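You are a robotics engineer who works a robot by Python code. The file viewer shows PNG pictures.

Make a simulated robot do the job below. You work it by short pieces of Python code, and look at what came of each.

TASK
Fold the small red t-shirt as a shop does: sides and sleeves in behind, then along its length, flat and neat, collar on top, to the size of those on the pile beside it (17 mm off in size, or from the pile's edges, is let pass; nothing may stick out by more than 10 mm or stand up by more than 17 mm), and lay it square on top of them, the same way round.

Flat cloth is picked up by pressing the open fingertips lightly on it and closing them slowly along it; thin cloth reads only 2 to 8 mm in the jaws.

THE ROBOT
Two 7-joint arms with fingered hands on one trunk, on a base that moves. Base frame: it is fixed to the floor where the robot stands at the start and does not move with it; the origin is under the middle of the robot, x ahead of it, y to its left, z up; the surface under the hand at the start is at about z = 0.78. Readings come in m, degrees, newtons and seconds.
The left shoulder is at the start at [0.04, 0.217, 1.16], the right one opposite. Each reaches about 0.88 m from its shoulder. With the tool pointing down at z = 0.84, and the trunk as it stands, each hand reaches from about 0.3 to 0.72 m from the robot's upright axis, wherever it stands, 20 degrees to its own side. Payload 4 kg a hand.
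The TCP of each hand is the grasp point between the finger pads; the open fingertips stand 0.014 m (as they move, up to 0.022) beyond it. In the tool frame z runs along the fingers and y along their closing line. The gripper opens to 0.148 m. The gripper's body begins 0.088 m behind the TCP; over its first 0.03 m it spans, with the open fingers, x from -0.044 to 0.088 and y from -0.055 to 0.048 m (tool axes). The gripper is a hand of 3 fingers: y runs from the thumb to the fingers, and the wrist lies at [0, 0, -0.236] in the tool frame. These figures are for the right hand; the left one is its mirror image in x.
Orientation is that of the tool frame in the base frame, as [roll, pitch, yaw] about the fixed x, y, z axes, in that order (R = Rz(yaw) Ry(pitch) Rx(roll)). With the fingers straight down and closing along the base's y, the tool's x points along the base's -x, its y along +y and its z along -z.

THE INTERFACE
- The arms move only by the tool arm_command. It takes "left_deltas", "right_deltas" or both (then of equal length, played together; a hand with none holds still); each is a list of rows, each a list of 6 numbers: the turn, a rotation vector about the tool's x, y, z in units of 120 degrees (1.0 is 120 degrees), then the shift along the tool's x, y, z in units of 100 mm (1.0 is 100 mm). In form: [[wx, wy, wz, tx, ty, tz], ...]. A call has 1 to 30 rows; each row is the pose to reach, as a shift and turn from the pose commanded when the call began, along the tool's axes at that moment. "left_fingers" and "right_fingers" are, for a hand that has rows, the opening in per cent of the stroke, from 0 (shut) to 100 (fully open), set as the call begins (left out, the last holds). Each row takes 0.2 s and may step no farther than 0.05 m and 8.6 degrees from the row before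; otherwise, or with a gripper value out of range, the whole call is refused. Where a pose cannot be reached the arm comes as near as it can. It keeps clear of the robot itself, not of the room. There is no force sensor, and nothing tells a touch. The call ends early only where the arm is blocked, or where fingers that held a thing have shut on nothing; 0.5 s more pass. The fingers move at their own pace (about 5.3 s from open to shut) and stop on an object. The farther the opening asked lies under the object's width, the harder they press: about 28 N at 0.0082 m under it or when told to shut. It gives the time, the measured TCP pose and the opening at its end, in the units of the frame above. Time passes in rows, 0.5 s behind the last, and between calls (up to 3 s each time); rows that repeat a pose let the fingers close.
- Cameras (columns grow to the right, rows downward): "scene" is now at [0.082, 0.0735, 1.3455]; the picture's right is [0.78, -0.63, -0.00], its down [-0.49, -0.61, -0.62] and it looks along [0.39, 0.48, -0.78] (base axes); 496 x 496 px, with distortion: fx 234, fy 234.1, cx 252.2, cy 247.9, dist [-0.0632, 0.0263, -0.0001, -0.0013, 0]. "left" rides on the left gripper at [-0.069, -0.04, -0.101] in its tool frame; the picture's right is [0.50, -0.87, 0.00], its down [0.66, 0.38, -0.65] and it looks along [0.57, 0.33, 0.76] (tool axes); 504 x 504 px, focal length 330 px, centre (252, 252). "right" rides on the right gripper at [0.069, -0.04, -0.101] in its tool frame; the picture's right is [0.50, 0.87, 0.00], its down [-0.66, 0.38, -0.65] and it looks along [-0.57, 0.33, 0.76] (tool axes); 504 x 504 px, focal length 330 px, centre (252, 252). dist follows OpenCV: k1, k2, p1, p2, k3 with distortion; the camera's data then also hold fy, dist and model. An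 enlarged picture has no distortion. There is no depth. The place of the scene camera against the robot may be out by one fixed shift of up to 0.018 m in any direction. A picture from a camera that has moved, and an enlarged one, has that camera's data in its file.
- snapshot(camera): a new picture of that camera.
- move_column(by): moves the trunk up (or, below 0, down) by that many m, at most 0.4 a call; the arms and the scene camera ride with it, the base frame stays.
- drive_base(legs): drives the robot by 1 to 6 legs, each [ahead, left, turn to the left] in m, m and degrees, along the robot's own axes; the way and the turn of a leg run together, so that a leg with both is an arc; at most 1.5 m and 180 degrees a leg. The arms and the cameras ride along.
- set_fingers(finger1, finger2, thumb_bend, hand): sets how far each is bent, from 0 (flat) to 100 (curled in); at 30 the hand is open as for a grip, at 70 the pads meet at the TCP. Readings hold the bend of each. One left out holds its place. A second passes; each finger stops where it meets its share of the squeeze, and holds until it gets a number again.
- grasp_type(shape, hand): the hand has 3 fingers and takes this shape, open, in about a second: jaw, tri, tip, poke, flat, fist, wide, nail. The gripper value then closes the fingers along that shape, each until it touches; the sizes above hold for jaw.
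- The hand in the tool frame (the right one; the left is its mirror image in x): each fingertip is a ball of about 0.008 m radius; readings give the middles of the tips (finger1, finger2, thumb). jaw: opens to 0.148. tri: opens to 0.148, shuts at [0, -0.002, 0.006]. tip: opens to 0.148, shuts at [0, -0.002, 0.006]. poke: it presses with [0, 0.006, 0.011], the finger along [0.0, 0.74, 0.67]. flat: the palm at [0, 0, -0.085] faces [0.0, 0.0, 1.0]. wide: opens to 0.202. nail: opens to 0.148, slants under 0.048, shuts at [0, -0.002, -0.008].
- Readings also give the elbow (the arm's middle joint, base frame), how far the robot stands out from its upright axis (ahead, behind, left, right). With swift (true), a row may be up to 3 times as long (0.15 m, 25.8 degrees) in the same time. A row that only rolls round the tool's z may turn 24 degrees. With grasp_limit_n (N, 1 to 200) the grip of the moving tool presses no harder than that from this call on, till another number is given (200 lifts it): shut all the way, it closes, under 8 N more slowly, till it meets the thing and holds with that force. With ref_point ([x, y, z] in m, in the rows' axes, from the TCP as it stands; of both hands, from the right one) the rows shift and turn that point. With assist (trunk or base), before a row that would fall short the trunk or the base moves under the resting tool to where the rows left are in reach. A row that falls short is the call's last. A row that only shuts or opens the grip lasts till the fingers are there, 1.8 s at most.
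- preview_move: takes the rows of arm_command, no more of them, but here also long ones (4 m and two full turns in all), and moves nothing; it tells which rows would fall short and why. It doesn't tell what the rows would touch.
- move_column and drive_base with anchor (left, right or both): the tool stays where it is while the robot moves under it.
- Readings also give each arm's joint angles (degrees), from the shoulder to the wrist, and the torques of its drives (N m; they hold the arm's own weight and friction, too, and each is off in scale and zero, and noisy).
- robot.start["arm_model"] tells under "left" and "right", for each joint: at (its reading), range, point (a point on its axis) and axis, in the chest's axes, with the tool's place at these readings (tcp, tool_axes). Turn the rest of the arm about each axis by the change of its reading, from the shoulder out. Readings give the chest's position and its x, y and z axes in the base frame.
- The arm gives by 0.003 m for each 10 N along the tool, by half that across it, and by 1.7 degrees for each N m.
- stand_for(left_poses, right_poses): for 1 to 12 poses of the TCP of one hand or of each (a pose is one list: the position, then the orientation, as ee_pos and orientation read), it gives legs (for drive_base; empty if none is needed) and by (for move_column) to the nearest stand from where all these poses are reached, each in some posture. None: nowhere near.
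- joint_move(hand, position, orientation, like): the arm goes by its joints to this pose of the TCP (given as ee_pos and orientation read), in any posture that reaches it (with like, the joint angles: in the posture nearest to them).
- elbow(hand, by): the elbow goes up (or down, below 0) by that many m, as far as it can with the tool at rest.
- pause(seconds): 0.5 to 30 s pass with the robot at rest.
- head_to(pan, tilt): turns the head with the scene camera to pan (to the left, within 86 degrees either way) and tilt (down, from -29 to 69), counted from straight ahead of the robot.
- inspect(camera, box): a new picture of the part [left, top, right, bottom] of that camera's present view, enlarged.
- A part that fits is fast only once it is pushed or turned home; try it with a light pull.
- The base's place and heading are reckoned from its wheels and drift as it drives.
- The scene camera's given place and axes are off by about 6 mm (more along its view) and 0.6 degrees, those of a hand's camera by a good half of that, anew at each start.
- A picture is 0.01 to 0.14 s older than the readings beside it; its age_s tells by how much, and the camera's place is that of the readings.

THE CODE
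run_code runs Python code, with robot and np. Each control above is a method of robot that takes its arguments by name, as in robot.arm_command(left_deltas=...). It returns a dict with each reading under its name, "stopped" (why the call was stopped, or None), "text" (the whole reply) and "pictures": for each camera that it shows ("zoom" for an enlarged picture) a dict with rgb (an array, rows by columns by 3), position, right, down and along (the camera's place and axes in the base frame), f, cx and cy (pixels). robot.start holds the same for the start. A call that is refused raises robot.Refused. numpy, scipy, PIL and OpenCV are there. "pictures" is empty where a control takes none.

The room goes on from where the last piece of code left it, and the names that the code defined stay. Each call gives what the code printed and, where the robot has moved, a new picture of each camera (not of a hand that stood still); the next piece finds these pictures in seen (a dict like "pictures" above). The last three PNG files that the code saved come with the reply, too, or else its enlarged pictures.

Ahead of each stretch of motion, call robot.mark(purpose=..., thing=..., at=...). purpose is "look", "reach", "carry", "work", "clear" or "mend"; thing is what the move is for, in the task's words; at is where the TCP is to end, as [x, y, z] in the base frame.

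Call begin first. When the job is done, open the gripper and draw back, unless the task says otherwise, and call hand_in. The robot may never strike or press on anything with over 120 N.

Request:
begin()

```text
The code runs in /workdir/runs/start0.
t: 0.0
left_ee_pos: [0.3623, 0.4171, 1.0093]
left_orientation: [-179.9, 0.0, 180.0]
left_opening: 0.1478
left_shape: jaw
left_bend: [30.0, 30.0, 30.0]
left_fingertips: [[-0.0707, 0.0414, 0.006], [0.0709, 0.041, 0.0055], [0.0009, -0.0813, 0.0056]]
left_joint angles: [-18.0, 114.6, 16.7, 119.3, -97.8, 91.0, -82.6]
left_joint torques: [8.66, 14.41, 5.54, -1.62, -0.19, -0.06, 0.19]
left_elbow: [0.117, 0.545, 1.304]
right_ee_pos: [0.4469, 0.0748, 1.063]
right_orientation: [180.0, 0.0, 180.0]
right_opening: 0.1478
right_shape: jaw
right_bend: [30.0, 30.0, 30.0]
right_fingertips: [[0.0715, 0.0416, 0.0062], [-0.0708, 0.0407, 0.0055], [-0.0003, -0.0818, 0.0065]]
right_joint angles: [107.4, 2.2, -87.3, 86.1, -111.5, 115.6, 136.5]
right_joint torques: [23.38, 5.21, 9.16, -3.52, -0.23, 0.03, 0.13]
right_elbow: [0.389, -0.201, 1.271]
trunk travel left (down, up): [-0.331, 0.175]
robot x, y, heading: [0.0015, -0.0022, 0.1]
stands out: [0.53, 0.28, 0.63, 0.28]
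chest position: [0.0045, 0.0025, 1.1596]
chest axes: [[1.0, 0.0, -0.0039], [0.0, 1.0, -0.0022], [0.0039, 0.0022, 1.0]]
head pan, tilt: [51.2, 51.4]
at 0 s; pictures: scene, right, left
```

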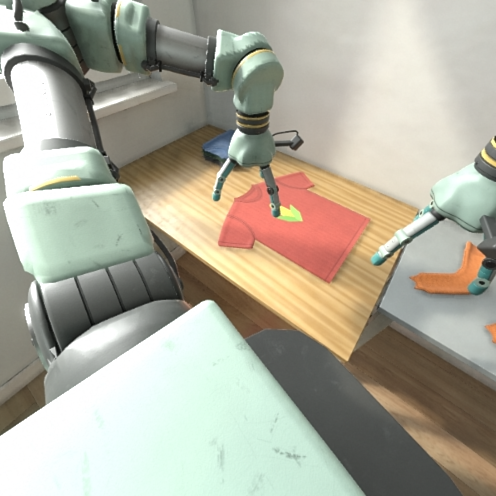

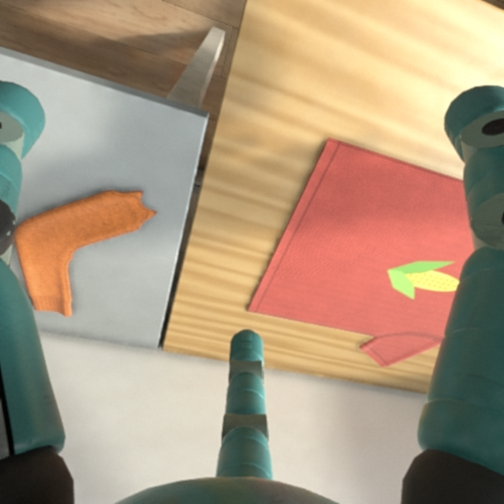

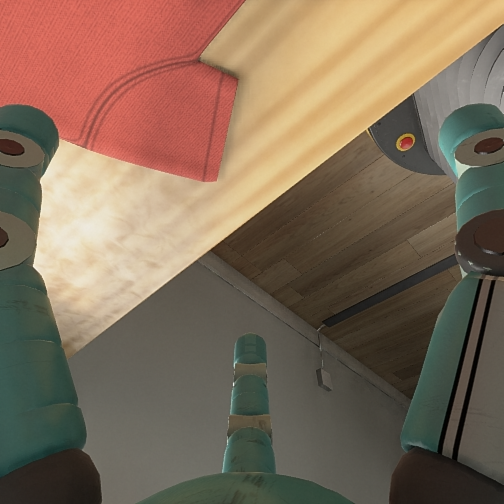

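```python
import json, os
from PIL import Image
print({k:(v if k not in('pictures','arm_model','text') else '...') for k,v in robot.start.items()})
for k,p in robot.start['pictures'].items():
    print(k,{a:b for a,b in p.items() if a!='rgb'})
print(robot.start['arm_model'])
z1=robot.inspect(camera='scene',box=[180,110,400,330])
z2=robot.inspect(camera='scene',box=[185,110,275,200])
print({a:b for a,b in z1['pictures']['zoom'].items() if a!='rgb'})
```

```text
{'stopped': None, 'text': '...', 't': 0.0, 'left_ee_pos': [0.3623, 0.4171, 1.0093], 'left_orientation': [-179.9, 0.0, 180.0], 'left_opening': 0.1478, 'left_shape': 'jaw', 'left_bend': [30.0, 30.0, 30.0], 'left_fingertips': [[-0.0707, 0.0414, 0.006], [0.0709, 0.041, 0.0055], [0.0009, -0.0813, 0.0056]], 'left_joint angles': [-18.0, 114.6, 16.7, 119.3, -97.8, 91.0, -82.6], 'left_joint torques': [8.66, 14.41, 5.54, -1.62, -0.19, -0.06, 0.19], 'left_elbow': [0.117, 0.545, 1.304], 'right_ee_pos': [0.4469, 0.0748, 1.063], 'right_orientation': [180.0, 0.0, 180.0], 'right_opening': 0.1478, 'right_shape': 'jaw', 'right_bend': [30.0, 30.0, 30.0], 'right_fingertips': [[0.0715, 0.0416, 0.0062], [-0.0708, 0.0407, 0.0055], [-0.0003, -0.0818, 0.0065]], 'right_joint angles': [107.4, 2.2, -87.3, 86.1, -111.5, 115.6, 136.5], 'right_joint torques': [23.38, 5.21, 9.16, -3.52, -0.23, 0.03, 0.13], 'right_elbow': [0.389, -0.201, 1.271], 'trunk travel left (down, up)': [-0.331, 0.175], 'robot x, y, heading': [0.0015, -0.0022, 0.1], 'stands out': [0.53, 0.28, 0.63, 0.28], 'chest position': [0.0045, 0.0025, 1.1596], 'chest axes': [[1.0, 0.0, -0.0039], [0.0, 1.0, -0.0022], [0.0039, 0.0022, 1.0]], 'head pan, tilt': [51.2, 51.4], 'pictures': '...', 'arm_model': '...'}
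scene {'position': array([0.082 , 0.0735, 1.3455]), 'right': array([ 0.7789, -0.6272, -0.0016]), 'down': array([-0.4926, -0.6102, -0.6205]), 'along': array([ 0.3882,  0.4841, -0.7842]), 'f': 234.0, 'cx': 252.2, 'cy': 247.9, 'fy': 234.1, 'dist': array([-0.0632,  0.0263, -0.0001, -0.0013,  0.    ]), 'model': 'radial', 'age_s': 0.049}
right {'position': array([0.3775, 0.0341, 1.1633]), 'right': array([-4.981e-01,  8.671e-01,  8.000e-04]), 'down': array([0.6565, 0.3765, 0.6537]), 'along': array([ 0.5665,  0.3261, -0.7568]), 'f': 329.9, 'cx': 252.0, 'cy': 252.0, 'age_s': 0.051}
left {'position': array([0.4309, 0.3774, 1.1097]), 'right': array([-5.014e-01, -8.652e-01,  6.000e-04]), 'down': array([-0.6538,  0.3793,  0.6547]), 'along': array([-0.5667,  0.3279, -0.7559]), 'f': 329.9, 'cx': 252.0, 'cy': 252.0, 'age_s': 0.032}
{'left': {'at': [-17.98, 114.6, 16.7, 119.26, -97.78, 91.02, -82.57], 'range': [[-66.0, 170.0], [-23.0, 147.0], [-147.0, 147.0], [2.0, 144.0], [-164.0, 164.0], [-164.0, 164.0], [-172.0, 172.0]], 'point': [[0.0355, 0.1439, 0.0013], [0.0355, 0.214, 0.0014], [0.0494, 0.3136, 0.0451], [0.1117, 0.5422, 0.1456], [0.201, 0.5155, 0.1347], [0.3527, 0.412, 0.0908], [0.3531, 0.4121, 0.0358]], 'axis': [[0.0, -1.0, -0.0022], [0.9523, 0.0007, -0.305], [-0.1269, -0.9084, -0.3984], [0.0081, 0.4007, -0.9162], [-0.8032, 0.5483, 0.2327], [0.1083, 0.8571, 0.5037], [-0.0073, -0.0031, 1.0]], 'slides': [False, False, False, False, False, False, False], 'tcp': [0.3544, 0.4127, -0.1449], 'tool_axes': [[-1.0, 0.0, -0.0073], [0.0, 1.0, 0.0031], [0.0073, 0.0031, -1.0]]}, 'right': {'at': [107.43, 2.21, -87.35, 86.09, -111.49, 115.61, 136.51], 'range': [[-66.0, 170.0], [-23.0, 147.0], [-147.0, 147.0], [2.0, 144.0], [-164.0, 164.0], [-164.0, 164.0], [-172.0, 172.0]], 'point': [[0.0355, -0.1489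, 0.0006], [0.0355, -0.2191, 0.0005], [0.1399, -0.2234, 0.0337], [0.384, -0.2034, 0.1129], [0.4203, -0.1184, 0.1288], [0.4368, 0.0692, 0.1436], [0.4372, 0.0694, 0.0887]], 'axis': [[0.0, -1.0, -0.0022], [0.3033, 0.0021, -0.9529], [0.9522, -0.0393, 0.303], [-0.3047, -0.0483, 0.9512], [0.0875, 0.9931, 0.0785], [-0.6237, 0.5984, -0.5029], [0.008, 0.0039, -1.0]], 'slides': [False, False, False, False, False, False, False], 'tcp': [0.4387, 0.0701, -0.092], 'tool_axes': [[-1.0, 0.0008, -0.008], [0.0007, 1.0, 0.0039], [0.008, 0.0039, -1.0]]}}
{'position': array([0.082 , 0.0735, 1.3455]), 'right': array([ 0.7789, -0.6272, -0.0016]), 'down': array([-0.4926, -0.6102, -0.6205]), 'along': array([ 0.3882,  0.4841, -0.7842]), 'f': 510.5, 'cx': 160.9, 'cy': 311.6, 'age_s': 0.049}
at 0 s; pictures: 002_zoom.png, 003_zoom.png
```

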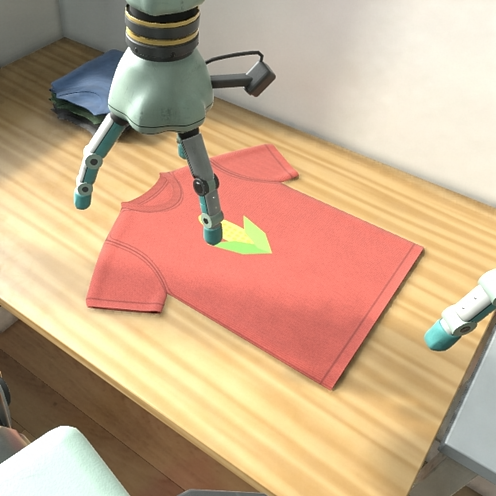

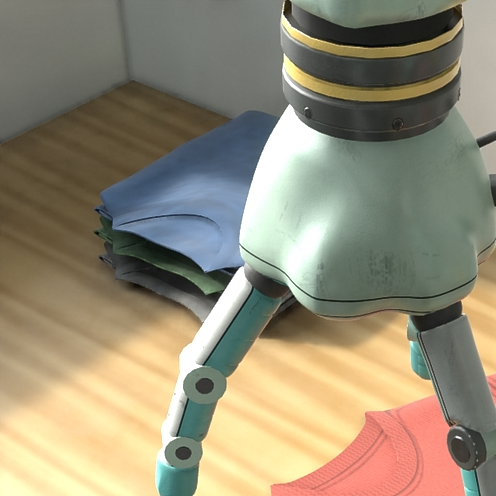

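```python
import cv2
from scipy.spatial.transform import Rotation as Rot
def proj(p,P):
    P=np.asarray(P,float); d=P-p['position']
    x=d@p['right']; y=d@p['down']; z=d@p['along']
    z=np.where(z<1e-3,np.nan,z)
    x=x/z;y=y/z
    if 'dist' in p and p['dist'] is not None:
        k1,k2,p1,p2,k3=p['dist']; r2=x*x+y*y
        rad=1+k1*r2+k2*r2**2+k3*r2**3
        x,y=x*rad+2*p1*x*y+p2*(r2+2*x*x), y*rad+p1*(r2+2*y*y)+2*p2*x*y
    return np.stack([p['cx']+p['f']*x,p['cy']+p.get('fy',p['f'])*y],-1)
def ray(p,uv):
    x=(uv[0]-p['cx'])/p['f'];y=(uv[1]-p['cy'])/p.get('fy',p['f'])
    if 'dist' in p and p['dist'] is not None:
        q=cv2.undistortPoints(np.array([[[x,y]]],float),np.eye(3),np.array(p['dist'],float))[0,0]; x,y=q
    d=p['along']+x*p['right']+y*p['down']; return d/np.linalg.norm(d)
def hit(p,uv,z):
    d=ray(p,uv); t=(z-p['position'][2])/d[2]; return p['position']+t*d
def tri(obs):
    A=np.zeros((3,3));b=np.zeros(3)
    for p,uv in obs:
        d=ray(p,uv);M=np.eye(3)-np.outer(d,d);A+=M;b+=M@p['position']
    X=np.linalg.solve(A,b)
    return X,[float(np.linalg.norm(np.cross(X-p['position'],ray(p,uv)))) for p,uv in obs]
def ortho(p,z,xr=(0.2,0.85),yr=(0.0,1.1),s=1000,grid=0.05):
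    # top view: up = +x, left = +y
    xs=np.arange(xr[1],xr[0],-1/s); ys=np.arange(yr[1],yr[0],-1/s)
    X,Y=np.meshgrid(xs,ys,indexing='ij')
    uv=proj(p,np.stack([X,Y,np.full_like(X,z)],-1)).astype(np.float32)
    uv=np.nan_to_num(uv,nan=-10)
    im=cv2.remap(np.ascontiguousarray(p['rgb']),uv[...,0],uv[...,1],cv2.INTER_CUBIC)
    if grid:
        ov=im.copy()
        for x in np.arange(np.ceil(xr[0]/grid-1e-6)*grid,xr[1],grid):
            r=int(round((xr[1]-x)*s)); cv2.line(ov,(0,r),(im.shape[1],r),(0,0,0),1); cv2.putText(im,'%.2f'%x,(2,r-2),0,0.4,(0,0,255),1);cv2.putText(ov,'%.2f'%x,(2,r-2),0,0.4,(0,0,255),1)
        for y in np.arange(np.ceil(yr[0]/grid-1e-6)*grid,yr[1],grid):
            c=int(round((yr[1]-y)*s)); cv2.line(ov,(c,0),(c,im.shape[0]),(0,0,0),1); cv2.putText(im,'%.2f'%y,(c+2,12),0,0.4,(0,0,255),1);cv2.putText(ov,'%.2f'%y,(c+2,12),0,0.4,(0,0,255),1)
        im=cv2.addWeighted(im,0.7,ov,0.3,0)
    return im
def save(im,n): Image.fromarray(im).save(n)
S0=robot.start['pictures']
Z1=z1['pictures']['zoom'];Z2=z2['pictures']['zoom']
print(tri([(Z1,(333,389)),(S0['right'],(329,139))]))
print(tri([(Z1,(425,248)),(S0['right'],(248,310))]))
print(tri([(Z1,(86,306)),(S0['left'],(217,181))]))
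print(tri([(Z1,(162,313)),(S0['left'],(239,79))]))
print(tri([(Z1,(272,253)),(S0['right'],(387,270))]))
save(ortho(Z1,0.78),'o1.png');save(ortho(S0['right'],0.78),'o2.png');save(ortho(S0['scene'],0.78,yr=(-0.1,1.3),s=800),'o3.png')
```

```text
(array([0.46938959, 0.19662798, 0.75745956]), [0.0028619814423064623, 0.002861981442306413])
(array([0.81484927, 0.27699611, 0.74597668]), [0.0071231548799723385, 0.007123154879972232])
(array([0.28923746, 0.50587196, 0.76891983]), [2.0709222361960274e-05, 2.0709222361982615e-05])
(array([0.36760932, 0.42781098, 0.76737474]), [0.0004503439351163152, 0.0004503439351165293])
(array([0.59733035, 0.4242659 , 0.75528967]), [0.00609264175393278, 0.006092641753932896])
at 0 s; pictures: o1.png, o2.png, o3.png
```

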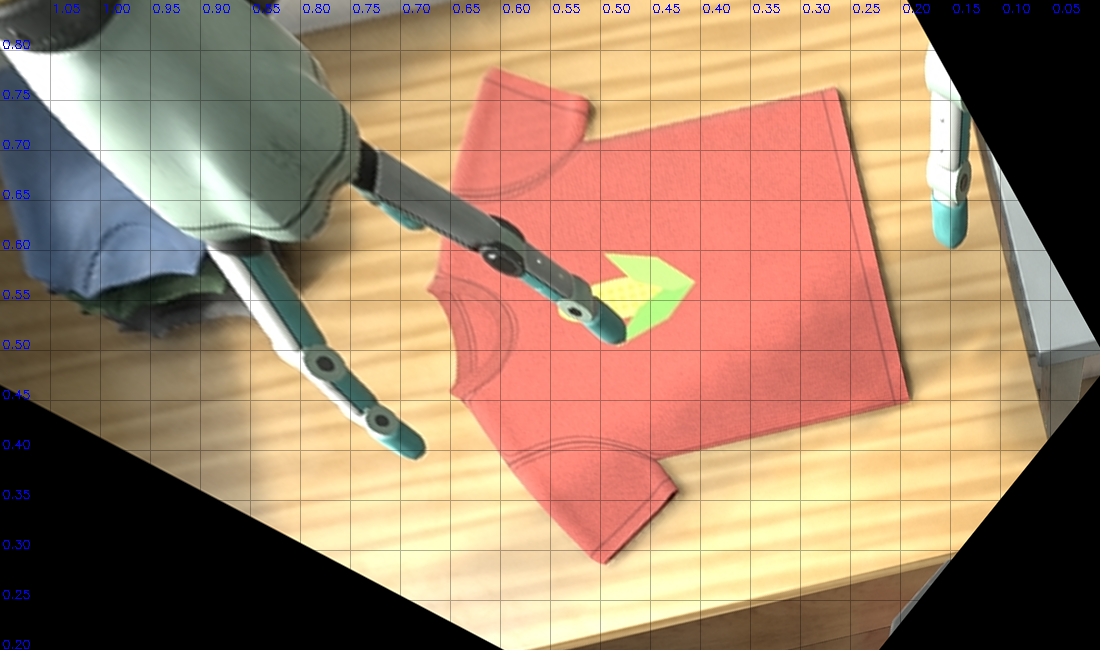

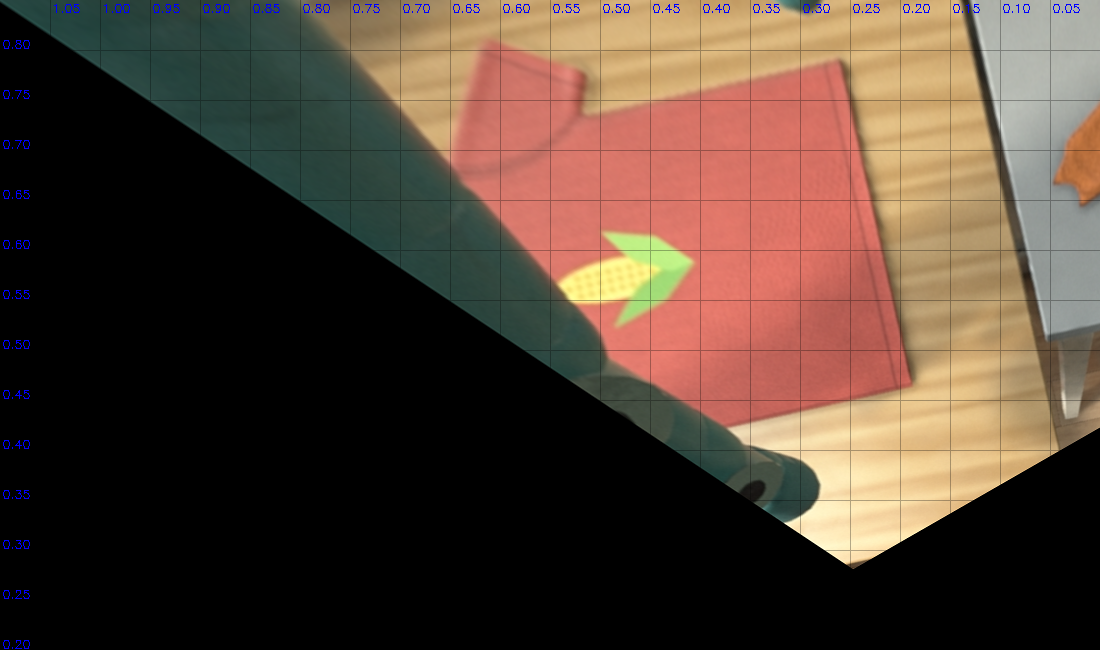

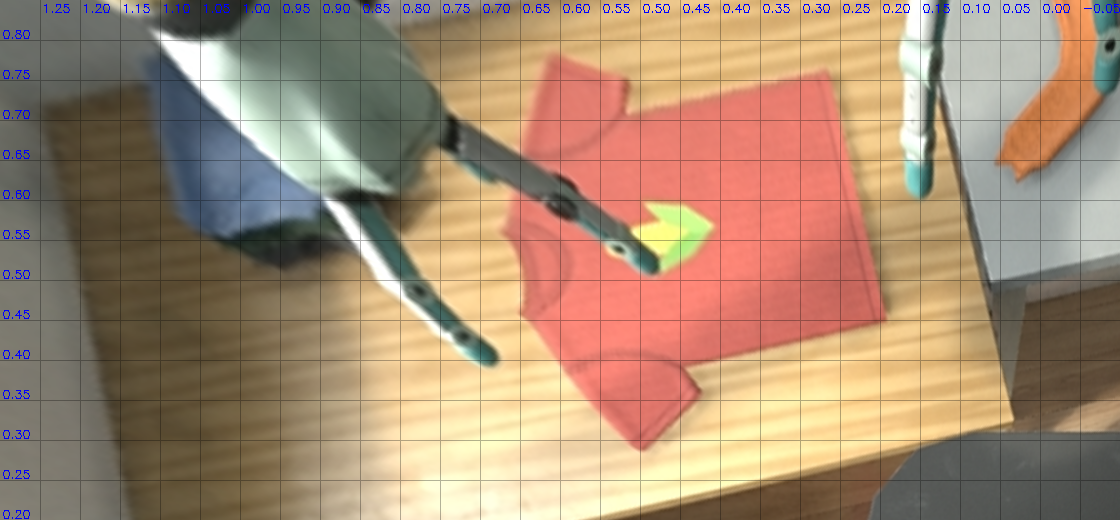

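```python
z3=robot.inspect(camera='scene',box=[215,165,298,248])
z4=robot.inspect(camera='scene',box=[60,0,310,250])
z5=robot.inspect(camera='scene',box=[150,190,450,490])
```

```text
at 0 s; pictures: 004_zoom.png, 005_zoom.png, 006_zoom.png
```

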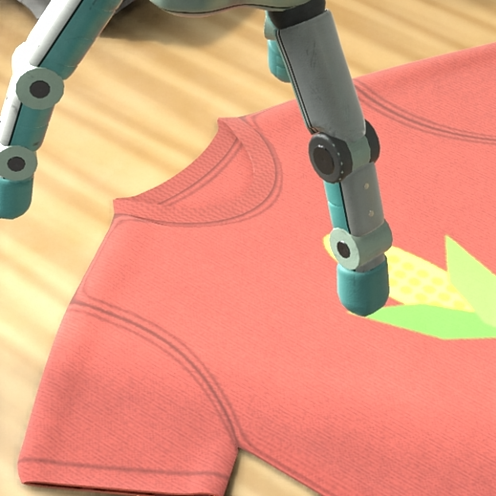

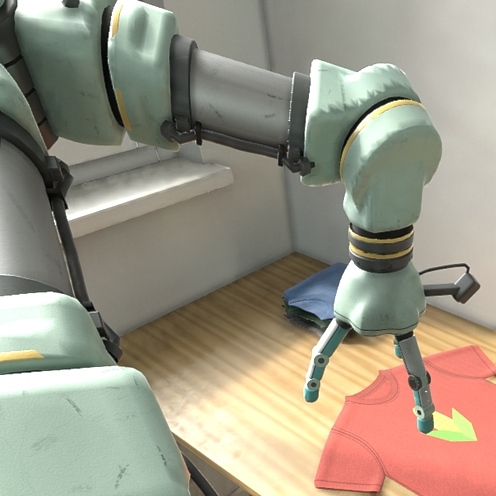

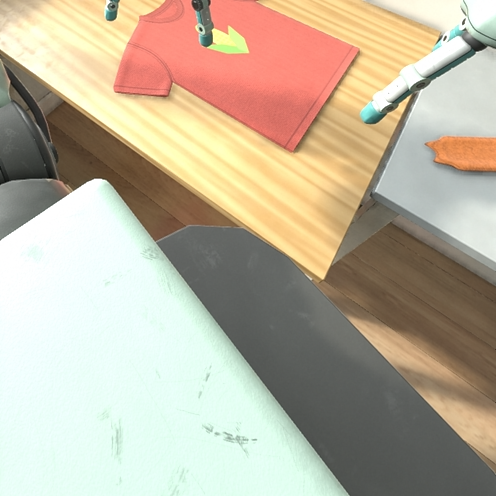

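```python
save(ortho(S0['left'],0.03,xr=(-0.6,1.0),yr=(-0.4,1.5),s=500,grid=0.1),'o1.png')
save(ortho(S0['scene'],0.03,xr=(-0.3,1.3),yr=(-0.6,1.5),s=500,grid=0.1),'o2.png')
z6=robot.inspect(camera='left',box=[290,20,504,234])
save(z6['pictures']['zoom']['rgb'],'o3.png')
for uv in [(405,141),(368,128),(440,175)]:
    print([hit(S0['left'],uv,z).round(3) for z in (0.1,0.2,0.3)])
for uv in [(245,340),(267,329),(300,333),(340,360),(480,480)]:
    print([hit(S0['scene'],uv,z).round(3) for z in (0.3,0.8,1.0,1.1,1.2)])
for uv in [(349,362),(209,124),(419,209),(150,222)]:
    print(hit(S0['scene'],uv,0.765).round(3))
```

```text
[array([-0.168,  0.169,  0.1  ]), array([-0.109,  0.19 ,  0.2  ]), array([-0.05 ,  0.211,  0.3  ])]
[array([-0.07 ,  0.258,  0.1  ]), array([-0.021,  0.269,  0.2  ]), array([0.029, 0.281, 0.3  ])]
[array([-0.347,  0.095,  0.1  ]), array([-0.27 ,  0.123,  0.2  ]), array([-0.193,  0.151,  0.3  ])]
[array([0.253, 0.338, 0.3  ]), array([0.171, 0.212, 0.8  ]), array([0.138, 0.161, 1.   ]), array([0.122, 0.136, 1.1  ]), array([0.106, 0.11 , 1.2  ])]
[array([0.36 , 0.315, 0.3  ]), array([0.227, 0.199, 0.8  ]), array([0.174, 0.153, 1.   ]), array([0.147, 0.13 , 1.1  ]), array([0.121, 0.107, 1.2  ])]
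[array([0.462, 0.208, 0.3  ]), array([0.28 , 0.144, 0.8  ]), array([0.208, 0.118, 1.   ]), array([0.171, 0.105, 1.1  ]), array([0.135, 0.092, 1.2  ])]
[array([0.511, 0.02 , 0.3  ]), array([0.306, 0.046, 0.8  ]), array([0.224, 0.056, 1.   ]), array([0.183, 0.061, 1.1  ]), array([0.142, 0.066, 1.2  ])]
[array([ 0.574, -0.489,  0.3  ]), array([ 0.339, -0.22 ,  0.8  ]), array([ 0.245, -0.112,  1.   ]), array([ 0.198, -0.059,  1.1  ]), array([ 0.15 , -0.005,  1.2  ])]
[0.333 0.028 0.765]
[0.737 1.274 0.765]
[0.975 0.182 0.765]
[0.163 0.747 0.765]
at 0 s; pictures: o1.png, o2.png, o3.png
```

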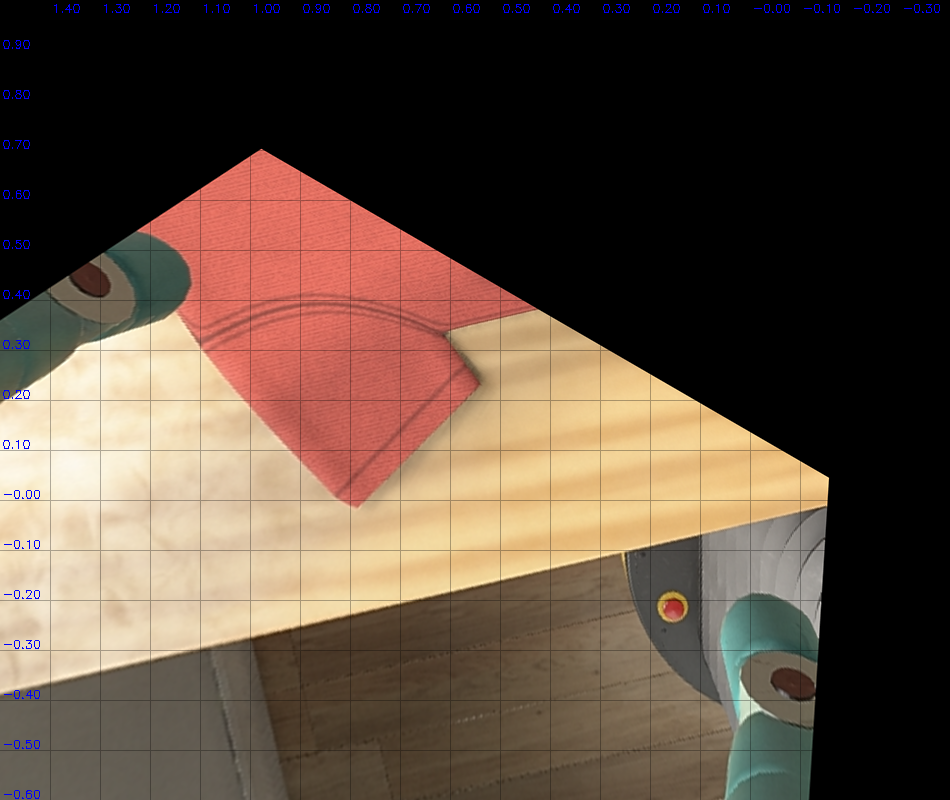

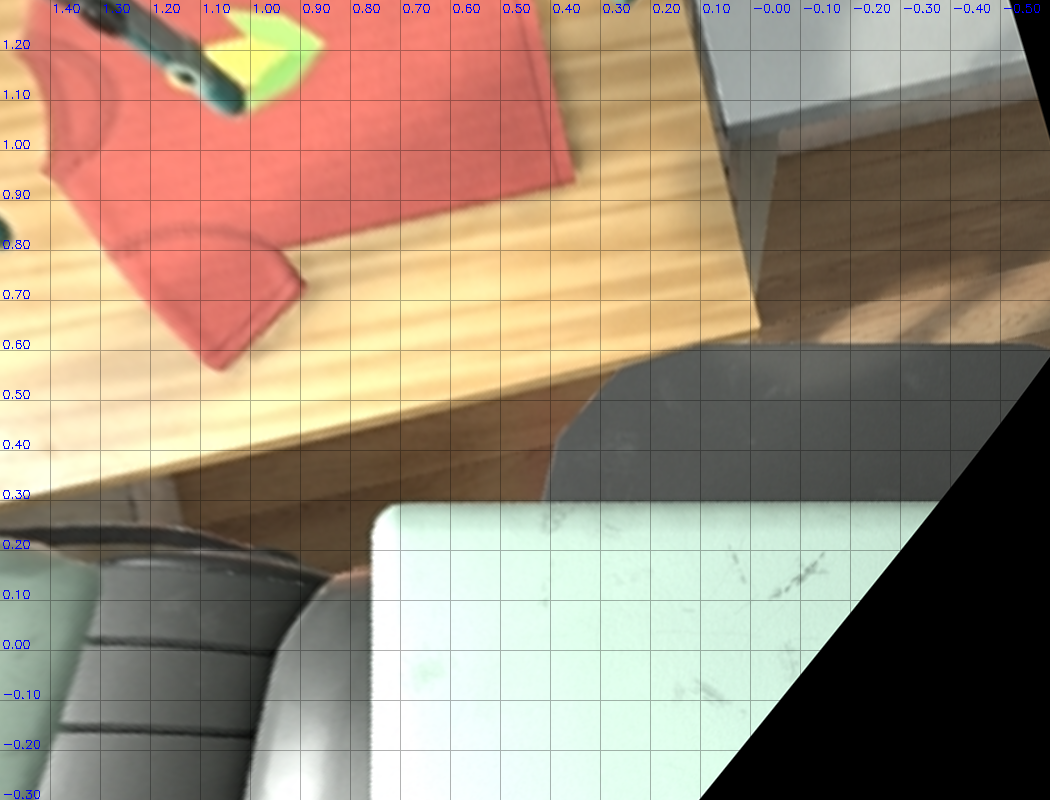

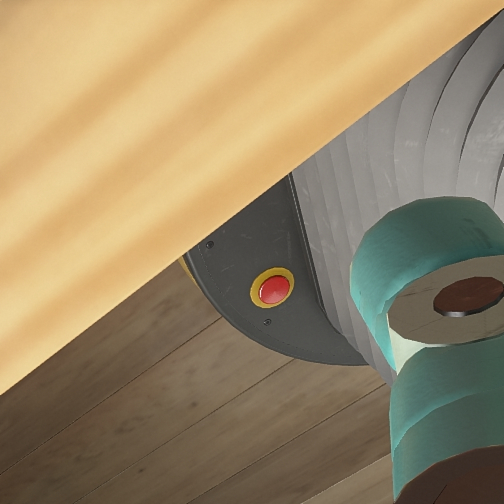

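```python
robot.mark(purpose='look',thing='red t-shirt and pile',at=[0.3623,0.4171,1.0093])
r=robot.head_to(pan=8,tilt=48)
print(r['text'])
```

```text
t: 1.5
left_ee_pos: [0.3627, 0.4173, 1.0091]
left_orientation: [-179.9, -0.1, 180.0]
left_opening: 0.1478
left_shape: jaw
left_bend: [30.0, 30.0, 30.0]
left_fingertips: [[-0.0707, 0.0414, 0.006], [0.0709, 0.041, 0.0055], [0.0009, -0.0813, 0.0056]]
left_joint angles: [-18.1, 114.6, 16.7, 119.1, -97.7, 91.0, -82.7]
left_joint torques: [8.28, 13.62, 6.05, -1.81, -0.25, -0.08, 0.14]
left_elbow: [0.117, 0.545, 1.304]
right_ee_pos: [0.447, 0.0744, 1.0628]
right_orientation: [-179.9, 0.0, 180.0]
right_opening: 0.1478
right_shape: jaw
right_bend: [30.0, 30.0, 30.0]
right_fingertips: [[0.0715, 0.0416, 0.0062], [-0.0708, 0.0407, 0.0055], [-0.0003, -0.0818, 0.0065]]
right_joint angles: [107.4, 2.2, -87.4, 86.1, -111.5, 115.6, 136.4]
right_joint torques: [23.32, 4.91, 9.12, -3.6, -0.23, 0.06, 0.12]
right_elbow: [0.389, -0.201, 1.271]
trunk travel left (down, up): [-0.331, 0.175]
robot x, y, heading: [0.0015, -0.0022, 0.1]
stands out: [0.53, 0.28, 0.63, 0.28]
chest position: [0.0045, 0.0025, 1.1596]
chest axes: [[1.0, 0.0, -0.0039], [0.0, 1.0, -0.0022], [0.0039, 0.0022, 1.0]]
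head pan, tilt: [8.1, 48.0]
at 2 s; pictures: scene
```

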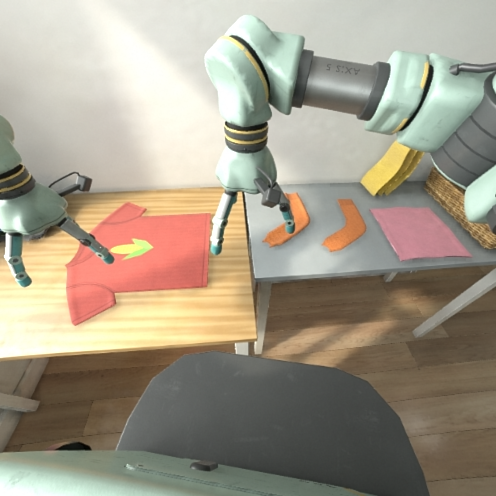

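```python
S1=seen['scene']
print({a:b for a,b in S1.items() if a!='rgb'})
print(tri([(S0['scene'],(267,329)),(S1,(186,355))]))
print(tri([(S0['scene'],(245,340)),(S1,(152,380))]))
print(tri([(S0['scene'],(290,331)),(S1,(210,351))]))
for z in (0.7,0.8,0.9,1.0,1.05,1.1):
    print(z,[hit(S1,uv,z).round(3) for uv in [(210,351),(320,364),(152,380),(368,384)]], hit(S0['scene'],(420,405),z).round(3))
za=robot.inspect(camera='scene',box=[40,160,240,360])['pictures']['zoom']
zb=robot.inspect(camera='scene',box=[0,246,250,496])['pictures']['zoom']
```

```text
{'position': array([0.1191, 0.0162, 1.351 ]), 'right': array([ 0.1402, -0.9901,  0.0016]), 'down': array([-0.7384, -0.1056, -0.666 ]), 'along': array([ 0.6596,  0.0922, -0.7459]), 'f': 234.0, 'cx': 252.2, 'cy': 247.9, 'fy': 234.1, 'dist': array([-0.0632,  0.0263, -0.0001, -0.0013,  0.    ]), 'model': 'radial', 'age_s': 0.046}
(array([0.30034633, 0.24971043, 0.5902497 ]), [0.017088477878318197, 0.01708847787831832])
(array([0.16043313, 0.17137922, 0.96725462]), [0.016416724984437855, 0.016416724984437716])
(array([0.40496877, 0.22815935, 0.37917148]), [0.0026320302812963495, 0.00263203028129629])
0.7 [array([0.309, 0.157, 0.7  ]), array([ 0.316, -0.137,  0.7  ]), array([0.217, 0.284, 0.7  ]), array([ 0.283, -0.255,  0.7  ])] [ 0.414 -0.144  0.7  ]
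0.8 [array([0.28 , 0.135, 0.8  ]), array([ 0.286, -0.113,  0.8  ]), array([0.202, 0.243, 0.8  ]), array([ 0.258, -0.214,  0.8  ])] [ 0.362 -0.111  0.8  ]
0.9 [array([0.251, 0.114, 0.9  ]), array([ 0.256, -0.09 ,  0.9  ]), array([0.187, 0.202, 0.9  ]), array([ 0.233, -0.172,  0.9  ])] [ 0.311 -0.077  0.9  ]
1.0 [array([0.222, 0.092, 1.   ]), array([ 0.225, -0.066,  1.   ]), array([0.172, 0.16 , 1.   ]), array([ 0.208, -0.13 ,  1.   ])] [ 0.26  -0.043  1.   ]
1.05 [array([0.207, 0.081, 1.05 ]), array([ 0.21 , -0.055,  1.05 ]), array([0.164, 0.14 , 1.05 ]), array([ 0.195, -0.109,  1.05 ])] [ 0.234 -0.026  1.05 ]
1.1 [array([0.192, 0.07 , 1.1  ]), array([ 0.195, -0.043,  1.1  ]), array([0.157, 0.119, 1.1  ]), array([ 0.182, -0.088,  1.1  ])] [ 0.208 -0.009  1.1  ]
at 2 s; pictures: 010_zoom.png, 011_zoom.png
```

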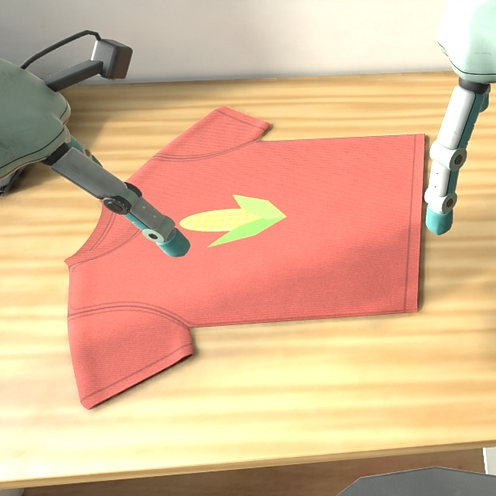

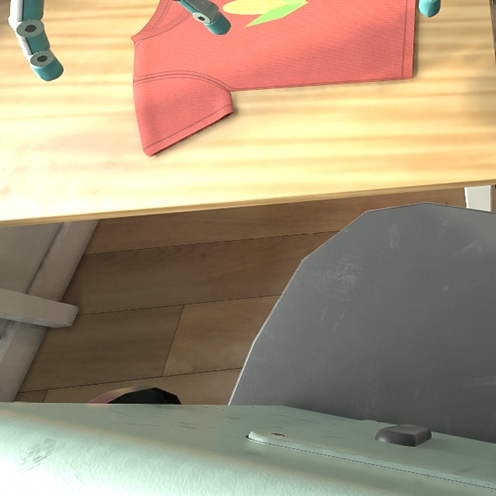

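```python
robot.mark(purpose='reach',thing='red t-shirt',at=[0.24,0.79,1.009])
r=robot.drive_base(legs=[[0.018,0.307,13.2]])
print(r['text'])
```

```text
t: 4.6
left_ee_pos: [0.2401, 0.8048, 1.0098]
left_orientation: [-179.9, -0.1, -167.0]
left_opening: 0.1478
left_shape: jaw
left_bend: [30.0, 30.0, 30.0]
left_fingertips: [[-0.0707, 0.0414, 0.006], [0.0709, 0.041, 0.0055], [0.0009, -0.0813, 0.0056]]
left_joint angles: [-18.0, 114.7, 16.7, 119.2, -97.7, 91.0, -82.6]
left_joint torques: [9.21, 13.63, 5.23, -1.72, -0.28, 0.04, 0.15]
left_elbow: [-0.028, 0.875, 1.304]
right_ee_pos: [0.3999, 0.4904, 1.0632]
right_orientation: [180.0, 0.0, -167.0]
right_opening: 0.1478
right_shape: jaw
right_bend: [30.0, 30.0, 30.0]
right_fingertips: [[0.0715, 0.0416, 0.0062], [-0.0708, 0.0407, 0.0055], [-0.0003, -0.0818, 0.0065]]
right_joint angles: [107.5, 2.2, -87.4, 86.0, -111.4, 115.7, 136.4]
right_joint torques: [22.86, 4.66, 8.86, -3.45, -0.25, 0.08, 0.11]
right_elbow: [0.405, 0.21, 1.272]
trunk travel left (down, up): [-0.331, 0.175]
robot x, y, heading: [-0.0167, 0.3167, 12.8]
stands out: [0.53, 0.28, 0.63, 0.28]
chest position: [-0.015, 0.3206, 1.1596]
chest axes: [[0.9743, 0.2253, -0.0039], [-0.2253, 0.9743, -0.0016], [0.0035, 0.0024, 1.0]]
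head pan, tilt: [8.0, 48.0]
at 5 s; pictures: scene, right, left
```

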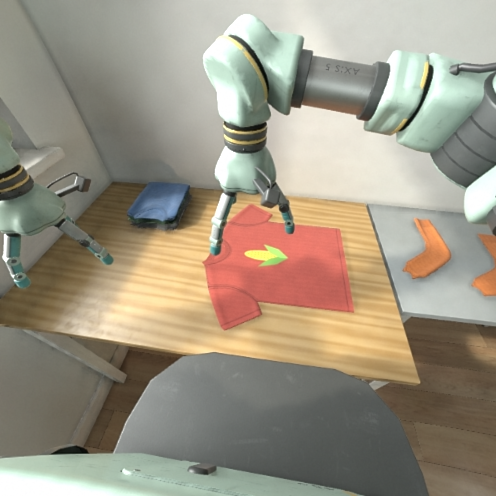

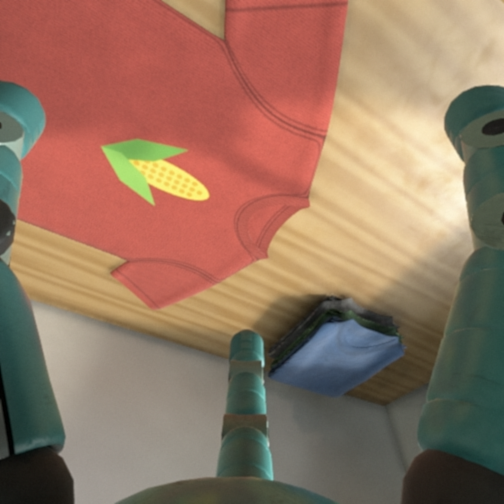

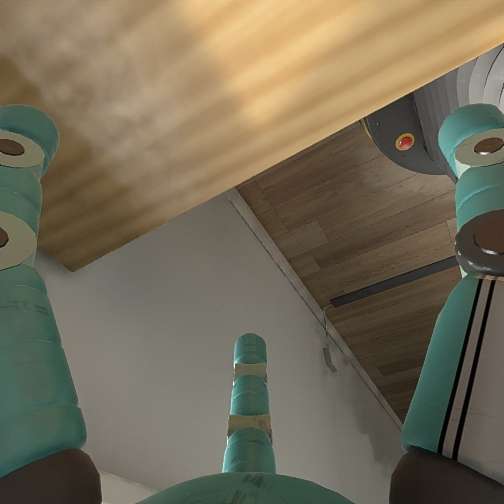

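```python
S2=dict(seen)
def zoom(cam,box): return robot.inspect(camera=cam,box=box)['pictures']['zoom']
pa=zoom('scene',[118,162,201,245])
pb=zoom('right',[260,270,410,420])
pc=zoom('scene',[190,180,370,360])
```

```text
at 5 s; pictures: 014_zoom.png, 015_zoom.png, 016_zoom.png
```

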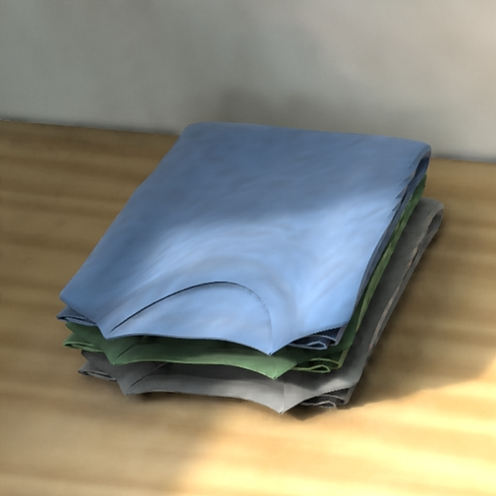

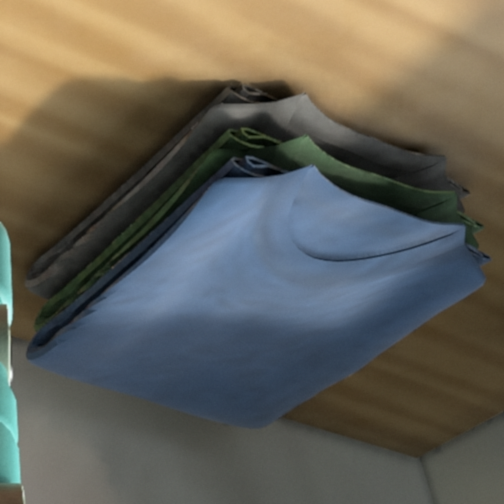

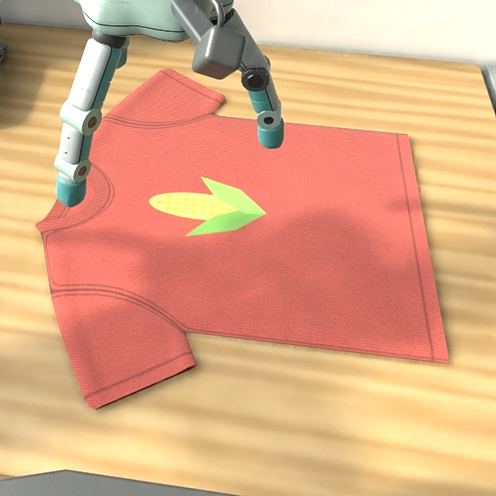

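```python
TH=np.radians(13.0)
RT=np.array([[np.cos(TH),-np.sin(TH),0],[np.sin(TH),np.cos(TH),0],[0,0,1]])
def toT(P): return np.asarray(P,float)@RT
def toB(P): return np.asarray(P,float)@RT.T
def triT(obs):
    X,e=tri(obs); return toT(X).round(4),np.round(e,4)
for n,a,b in [('neckR',(271,355),(314,165)),('neckL',(106,339),(465,225)),('shL',(60,297),(484,281)),('shR',(346,325),(222,178)),('farR',(430,146),(26,352)),('farL',(190,124),(262,427)),('gneckR',(275,379),(308,136)),('gyneckR',(282,413),(305,94)),('gyneckL',(125,394),(444,156))]:
    print(n,triT([(pa,a),(pb,b)]))
R2=S2['right']
for n,a,b in [('leaf base',(266,213),(101,146)),('leaf far',(201,177),(155,206)),('leaf near',(186,236),(188,150)),('neck near',(36,225),(309,207)),('far tip',(165,68),(157,309)),('far cuff',(226,99),(110,272)),('near pit',(186,331),(224,40))]:
    print(n,triT([(pc,a),(R2,b)]))
def orthoT(p,z,ur=(0.3,1.0),vr=(-0.05,1.0),s=1000,grid=0.05):
    q=dict(p)
    for k in('position','right','down','along'): q[k]=toT(p[k])
    return ortho(q,z,ur,vr,s,grid)
save(orthoT(pc,0.765,vr=(0,0.7),s=1300),'o1.png');save(orthoT(R2,0.765,vr=(0,0.7),s=1300),'o2.png')
```

```text
neckR (array([0.7424, 0.731 , 0.8022]), array([0.0036, 0.0036]))
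neckL (array([0.7387, 0.8343, 0.8055]), array([0.0036, 0.0036]))
shL (array([0.7678, 0.8774, 0.8103]), array([0.004, 0.004]))
shR (array([0.7716, 0.6932, 0.8057]), array([0.0034, 0.0034]))
farR (array([0.996 , 0.7149, 0.7882]), array([0.0051, 0.0051]))
farL (array([0.9654, 0.8805, 0.8111]), array([0.0051, 0.0051]))
gneckR (array([0.7462, 0.7374, 0.7779]), array([0.0035, 0.0035]))
gyneckR (array([0.7412, 0.7383, 0.7523]), array([0.003, 0.003]))
gyneckL (array([0.7406, 0.8425, 0.7552]), array([0.0027, 0.0027]))
leaf base (array([0.6587, 0.2768, 0.7773]), array([0.0069, 0.0069]))
leaf far (array([0.7486, 0.3623, 0.7265]), array([0.0057, 0.0057]))
leaf near (array([0.6285, 0.3694, 0.749 ]), array([0.0044, 0.0044]))
neck near (array([0.6261, 0.56  , 0.7394]), array([0.0001, 0.0001]))
far tip (array([1.4451, 0.5215, 0.3642]), array([0.0037, 0.0037]))
far cuff (array([0.7656, 0.3404, 0.8601]), array([0.0083, 0.0083]))
near pit (array([0.4927, 0.354 , 0.7673]), array([0.0033, 0.0033]))
at 5 s; pictures: o1.png, o2.png
```

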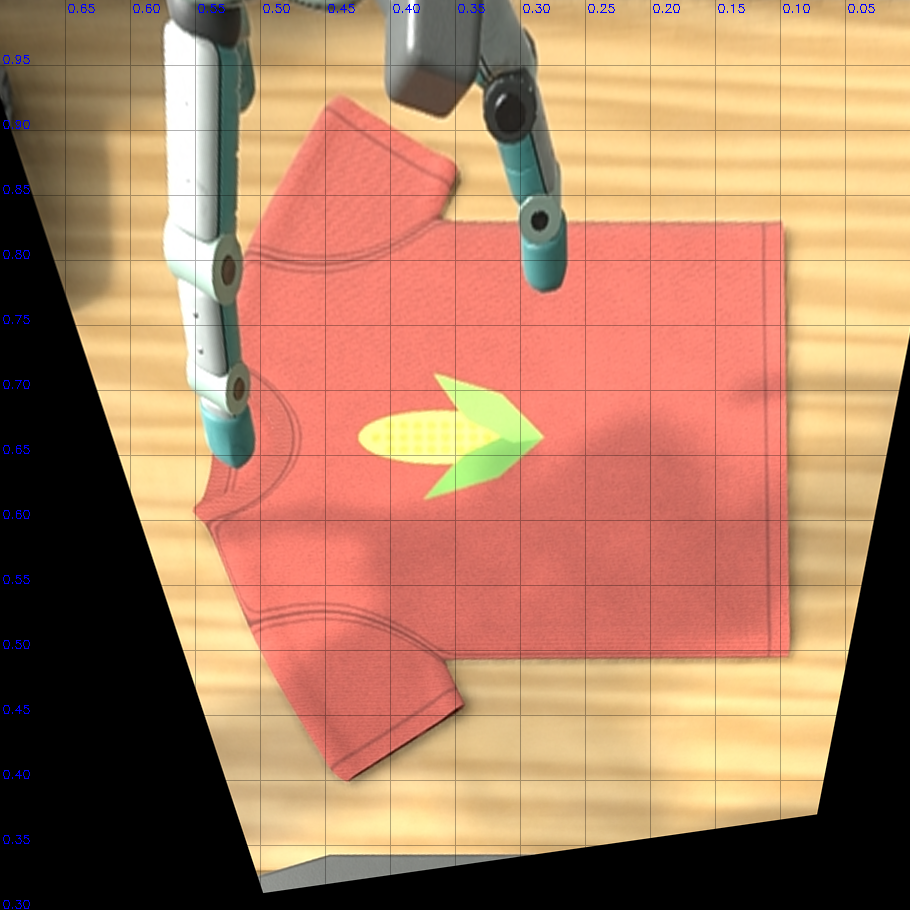

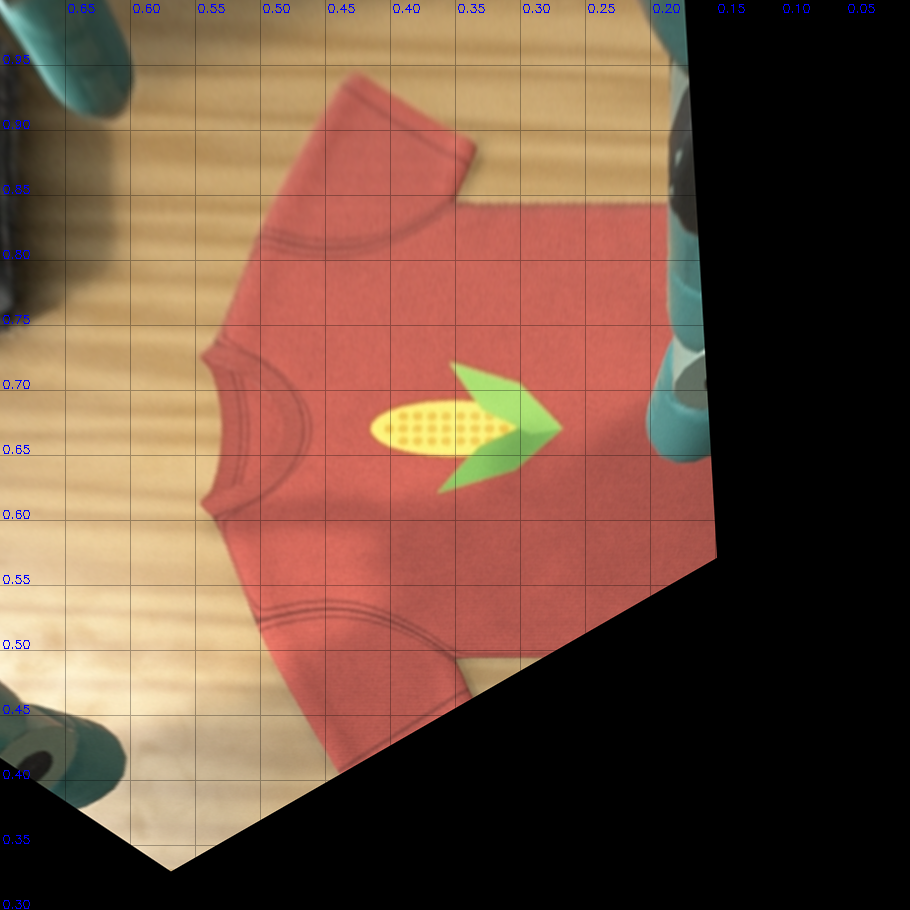

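```python
q1=zoom('scene',[205,275,275,345])
q2=zoom('right',[225,170,330,275])
q3=zoom('scene',[310,255,380,325])
```

```text
at 5 s; pictures: 017_zoom.png, 018_zoom.png, 019_zoom.png
```

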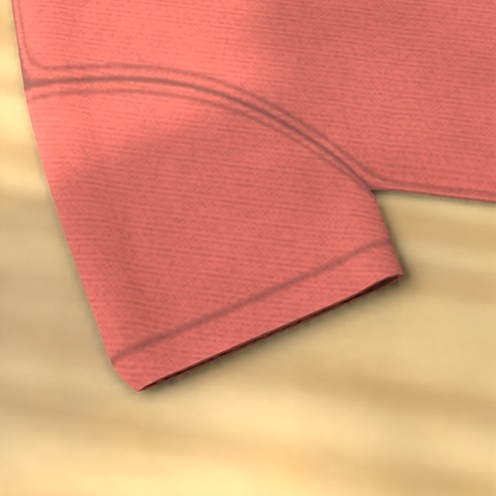

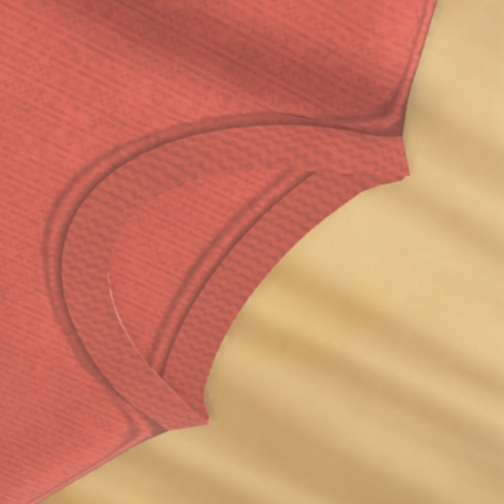

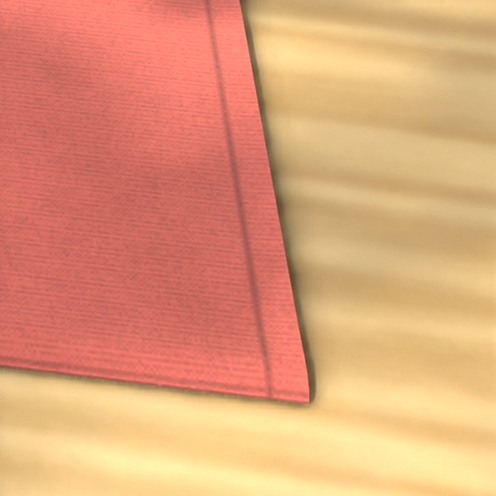

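```python
from scipy.spatial.transform import Slerp
HN=('left','right')
last=r
def meas(r,h):
    p=toT(r[h+'_ee_pos']); R=RT.T@Rot.from_euler('xyz',r[h+'_orientation'],degrees=True).as_matrix(); return p,R
cmd={h:meas(r,h) for h in HN}
RD=np.array([[0,-1,0],[-1,0,0],[0,0,-1]],float)  # columns x=-v,y=-u,z=down
def ori(yaw=0,lean_u=0,lean_v=0):
    # lean_u>0: fingers point toward +u ; lean_v>0: fingers point toward +v
    return (Rot.from_euler('y',-lean_u,degrees=True)*Rot.from_euler('x',lean_v,degrees=True)*Rot.from_euler('z',yaw,degrees=True)).as_matrix()@RD
def rows_of(h,poses):
    p0,R0=cmd[h]
    return [list(map(float,np.r_[Rot.from_matrix(R0.T@R).as_rotvec()/np.radians(120),R0.T@(np.asarray(p)-p0)/0.1])) for p,R in poses]
def ease(n):
    t=np.arange(1,n+1)/n; return 0.5*t+0.5*(3*t**2-2*t**3)
def line(a,b,n,e=True):
    s=ease(n) if e else np.arange(1,n+1)/n
    sl=Slerp([0,1],Rot.from_matrix([a[1],b[1]]))
    return [(np.asarray(a[0])+(np.asarray(b[0])-np.asarray(a[0]))*t,sl(min(t,1)).as_matrix()) for t in s]
def show(r):
    print('t',r['t'],'stopped',r['stopped'])
    for h in HN:
        p,R=meas(r,h)
        print(h,'pos',p.round(4),'err mm',((p-cmd[h][0])*1000).round(1),'rot err',np.degrees(Rot.from_matrix(R@cmd[h][1].T).as_rotvec()).round(1),'open',r[h+'_opening'],'bend',r[h+'_bend'])
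        print('   q',r[h+'_joint angles'],'tau',r[h+'_joint torques'],'elbow',toT(r[h+'_elbow']).round(3))
        print('   tips',r[h+'_fingertips'])
    print('out',r['stands out'],'chest',toT(r['chest position']).round(3),'trunk',r['trunk travel left (down, up)'])
LOG=[]
def go(left=None,right=None,lf=None,rf=None,quiet=False,**kw):
    global last
    a={}
    if left is not None: a['left_deltas']=rows_of('left',left)
    if right is not None: a['right_deltas']=rows_of('right',right)
    if lf is not None: a['left_fingers']=lf
    if rf is not None: a['right_fingers']=rf
    r=robot.arm_command(**a,**kw)
    if left is not None: cmd['left']=(np.array(left[-1][0],float),left[-1][1])
    if right is not None: cmd['right']=(np.array(right[-1][0],float),right[-1][1])
    last=r; LOG.append(r)
    if not quiet: show(r)
    extra=[l for l in r['text'].split('\n') if ':' not in l[:32] or any(w in l for w in('short','block','stop'))]
    if extra: print(extra)
    return r
def prev(left=None,right=None):
    a={}
    if left is not None: a['left_deltas']=rows_of('left',left)
    if right is not None: a['right_deltas']=rows_of('right',right)
    print(robot.preview_move(**a)['text'])
def P(u,v,z,R=None): return (np.array([u,v,z],float),ori() if R is None else R)
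print(cmd)
L=[P(0.572,0.505,0.88),P(0.572,0.505,0.78),P(0.6,0.505,0.95),P(0.55,0.505,1.14),P(0.40,0.505,1.14),P(0.55,0.505,0.95),P(0.70,0.505,0.79),P(0.73,0.505,0.79)]
Rr=[(p+[0,-0.395,0],R) for p,R in L]
prev(L,Rr)
```

```text
{'left': (array([0.41498686, 0.73016228, 1.0098    ]), array([[-9.99998477e-01, -3.04617111e-06, -1.74532571e-03],
       [-2.14016165e-16,  9.99998477e-01, -1.74532837e-03],
       [ 1.74532837e-03, -1.74532571e-03, -9.99996954e-01]])), 'right': (array([0.49996659, 0.38787315, 1.0632    ]), array([[-1.00000000e+00, -2.03316719e-16, -2.60770681e-32],
       [-2.05256308e-16,  1.00000000e+00,  1.22464680e-16],
       [ 1.54074396e-33,  1.22464680e-16, -1.00000000e+00]]))}
left hand would fall short: row 1, 2, 3, 4, 7, 8 (row 1: joint 1, 2 at its end (1 is at the shoulder); short by 0.033 m and 9.0 degrees; the last pose is in reach with the trunk moved by -0.05 m; with assist the robot looks for a place from which the rows are in reach)
right hand would fall short: row 8 (row 8: the arm is stretched; short by 0.004 m and 0.0 degrees; the last pose is in reach with the trunk moved by -0.05 m; with assist the robot looks for a place from which the rows are in reach)
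left fingertips at the last pose, as now bent (base frame): [[0.541, 0.716, 0.786], [0.573, 0.578, 0.786], [0.677, 0.674, 0.786]]
right fingertips at the last pose, as now bent (base frame): [[0.661, 0.192, 0.785], [0.63, 0.33, 0.785], [0.765, 0.289, 0.786]]
at 5 s; pictures: scene
```

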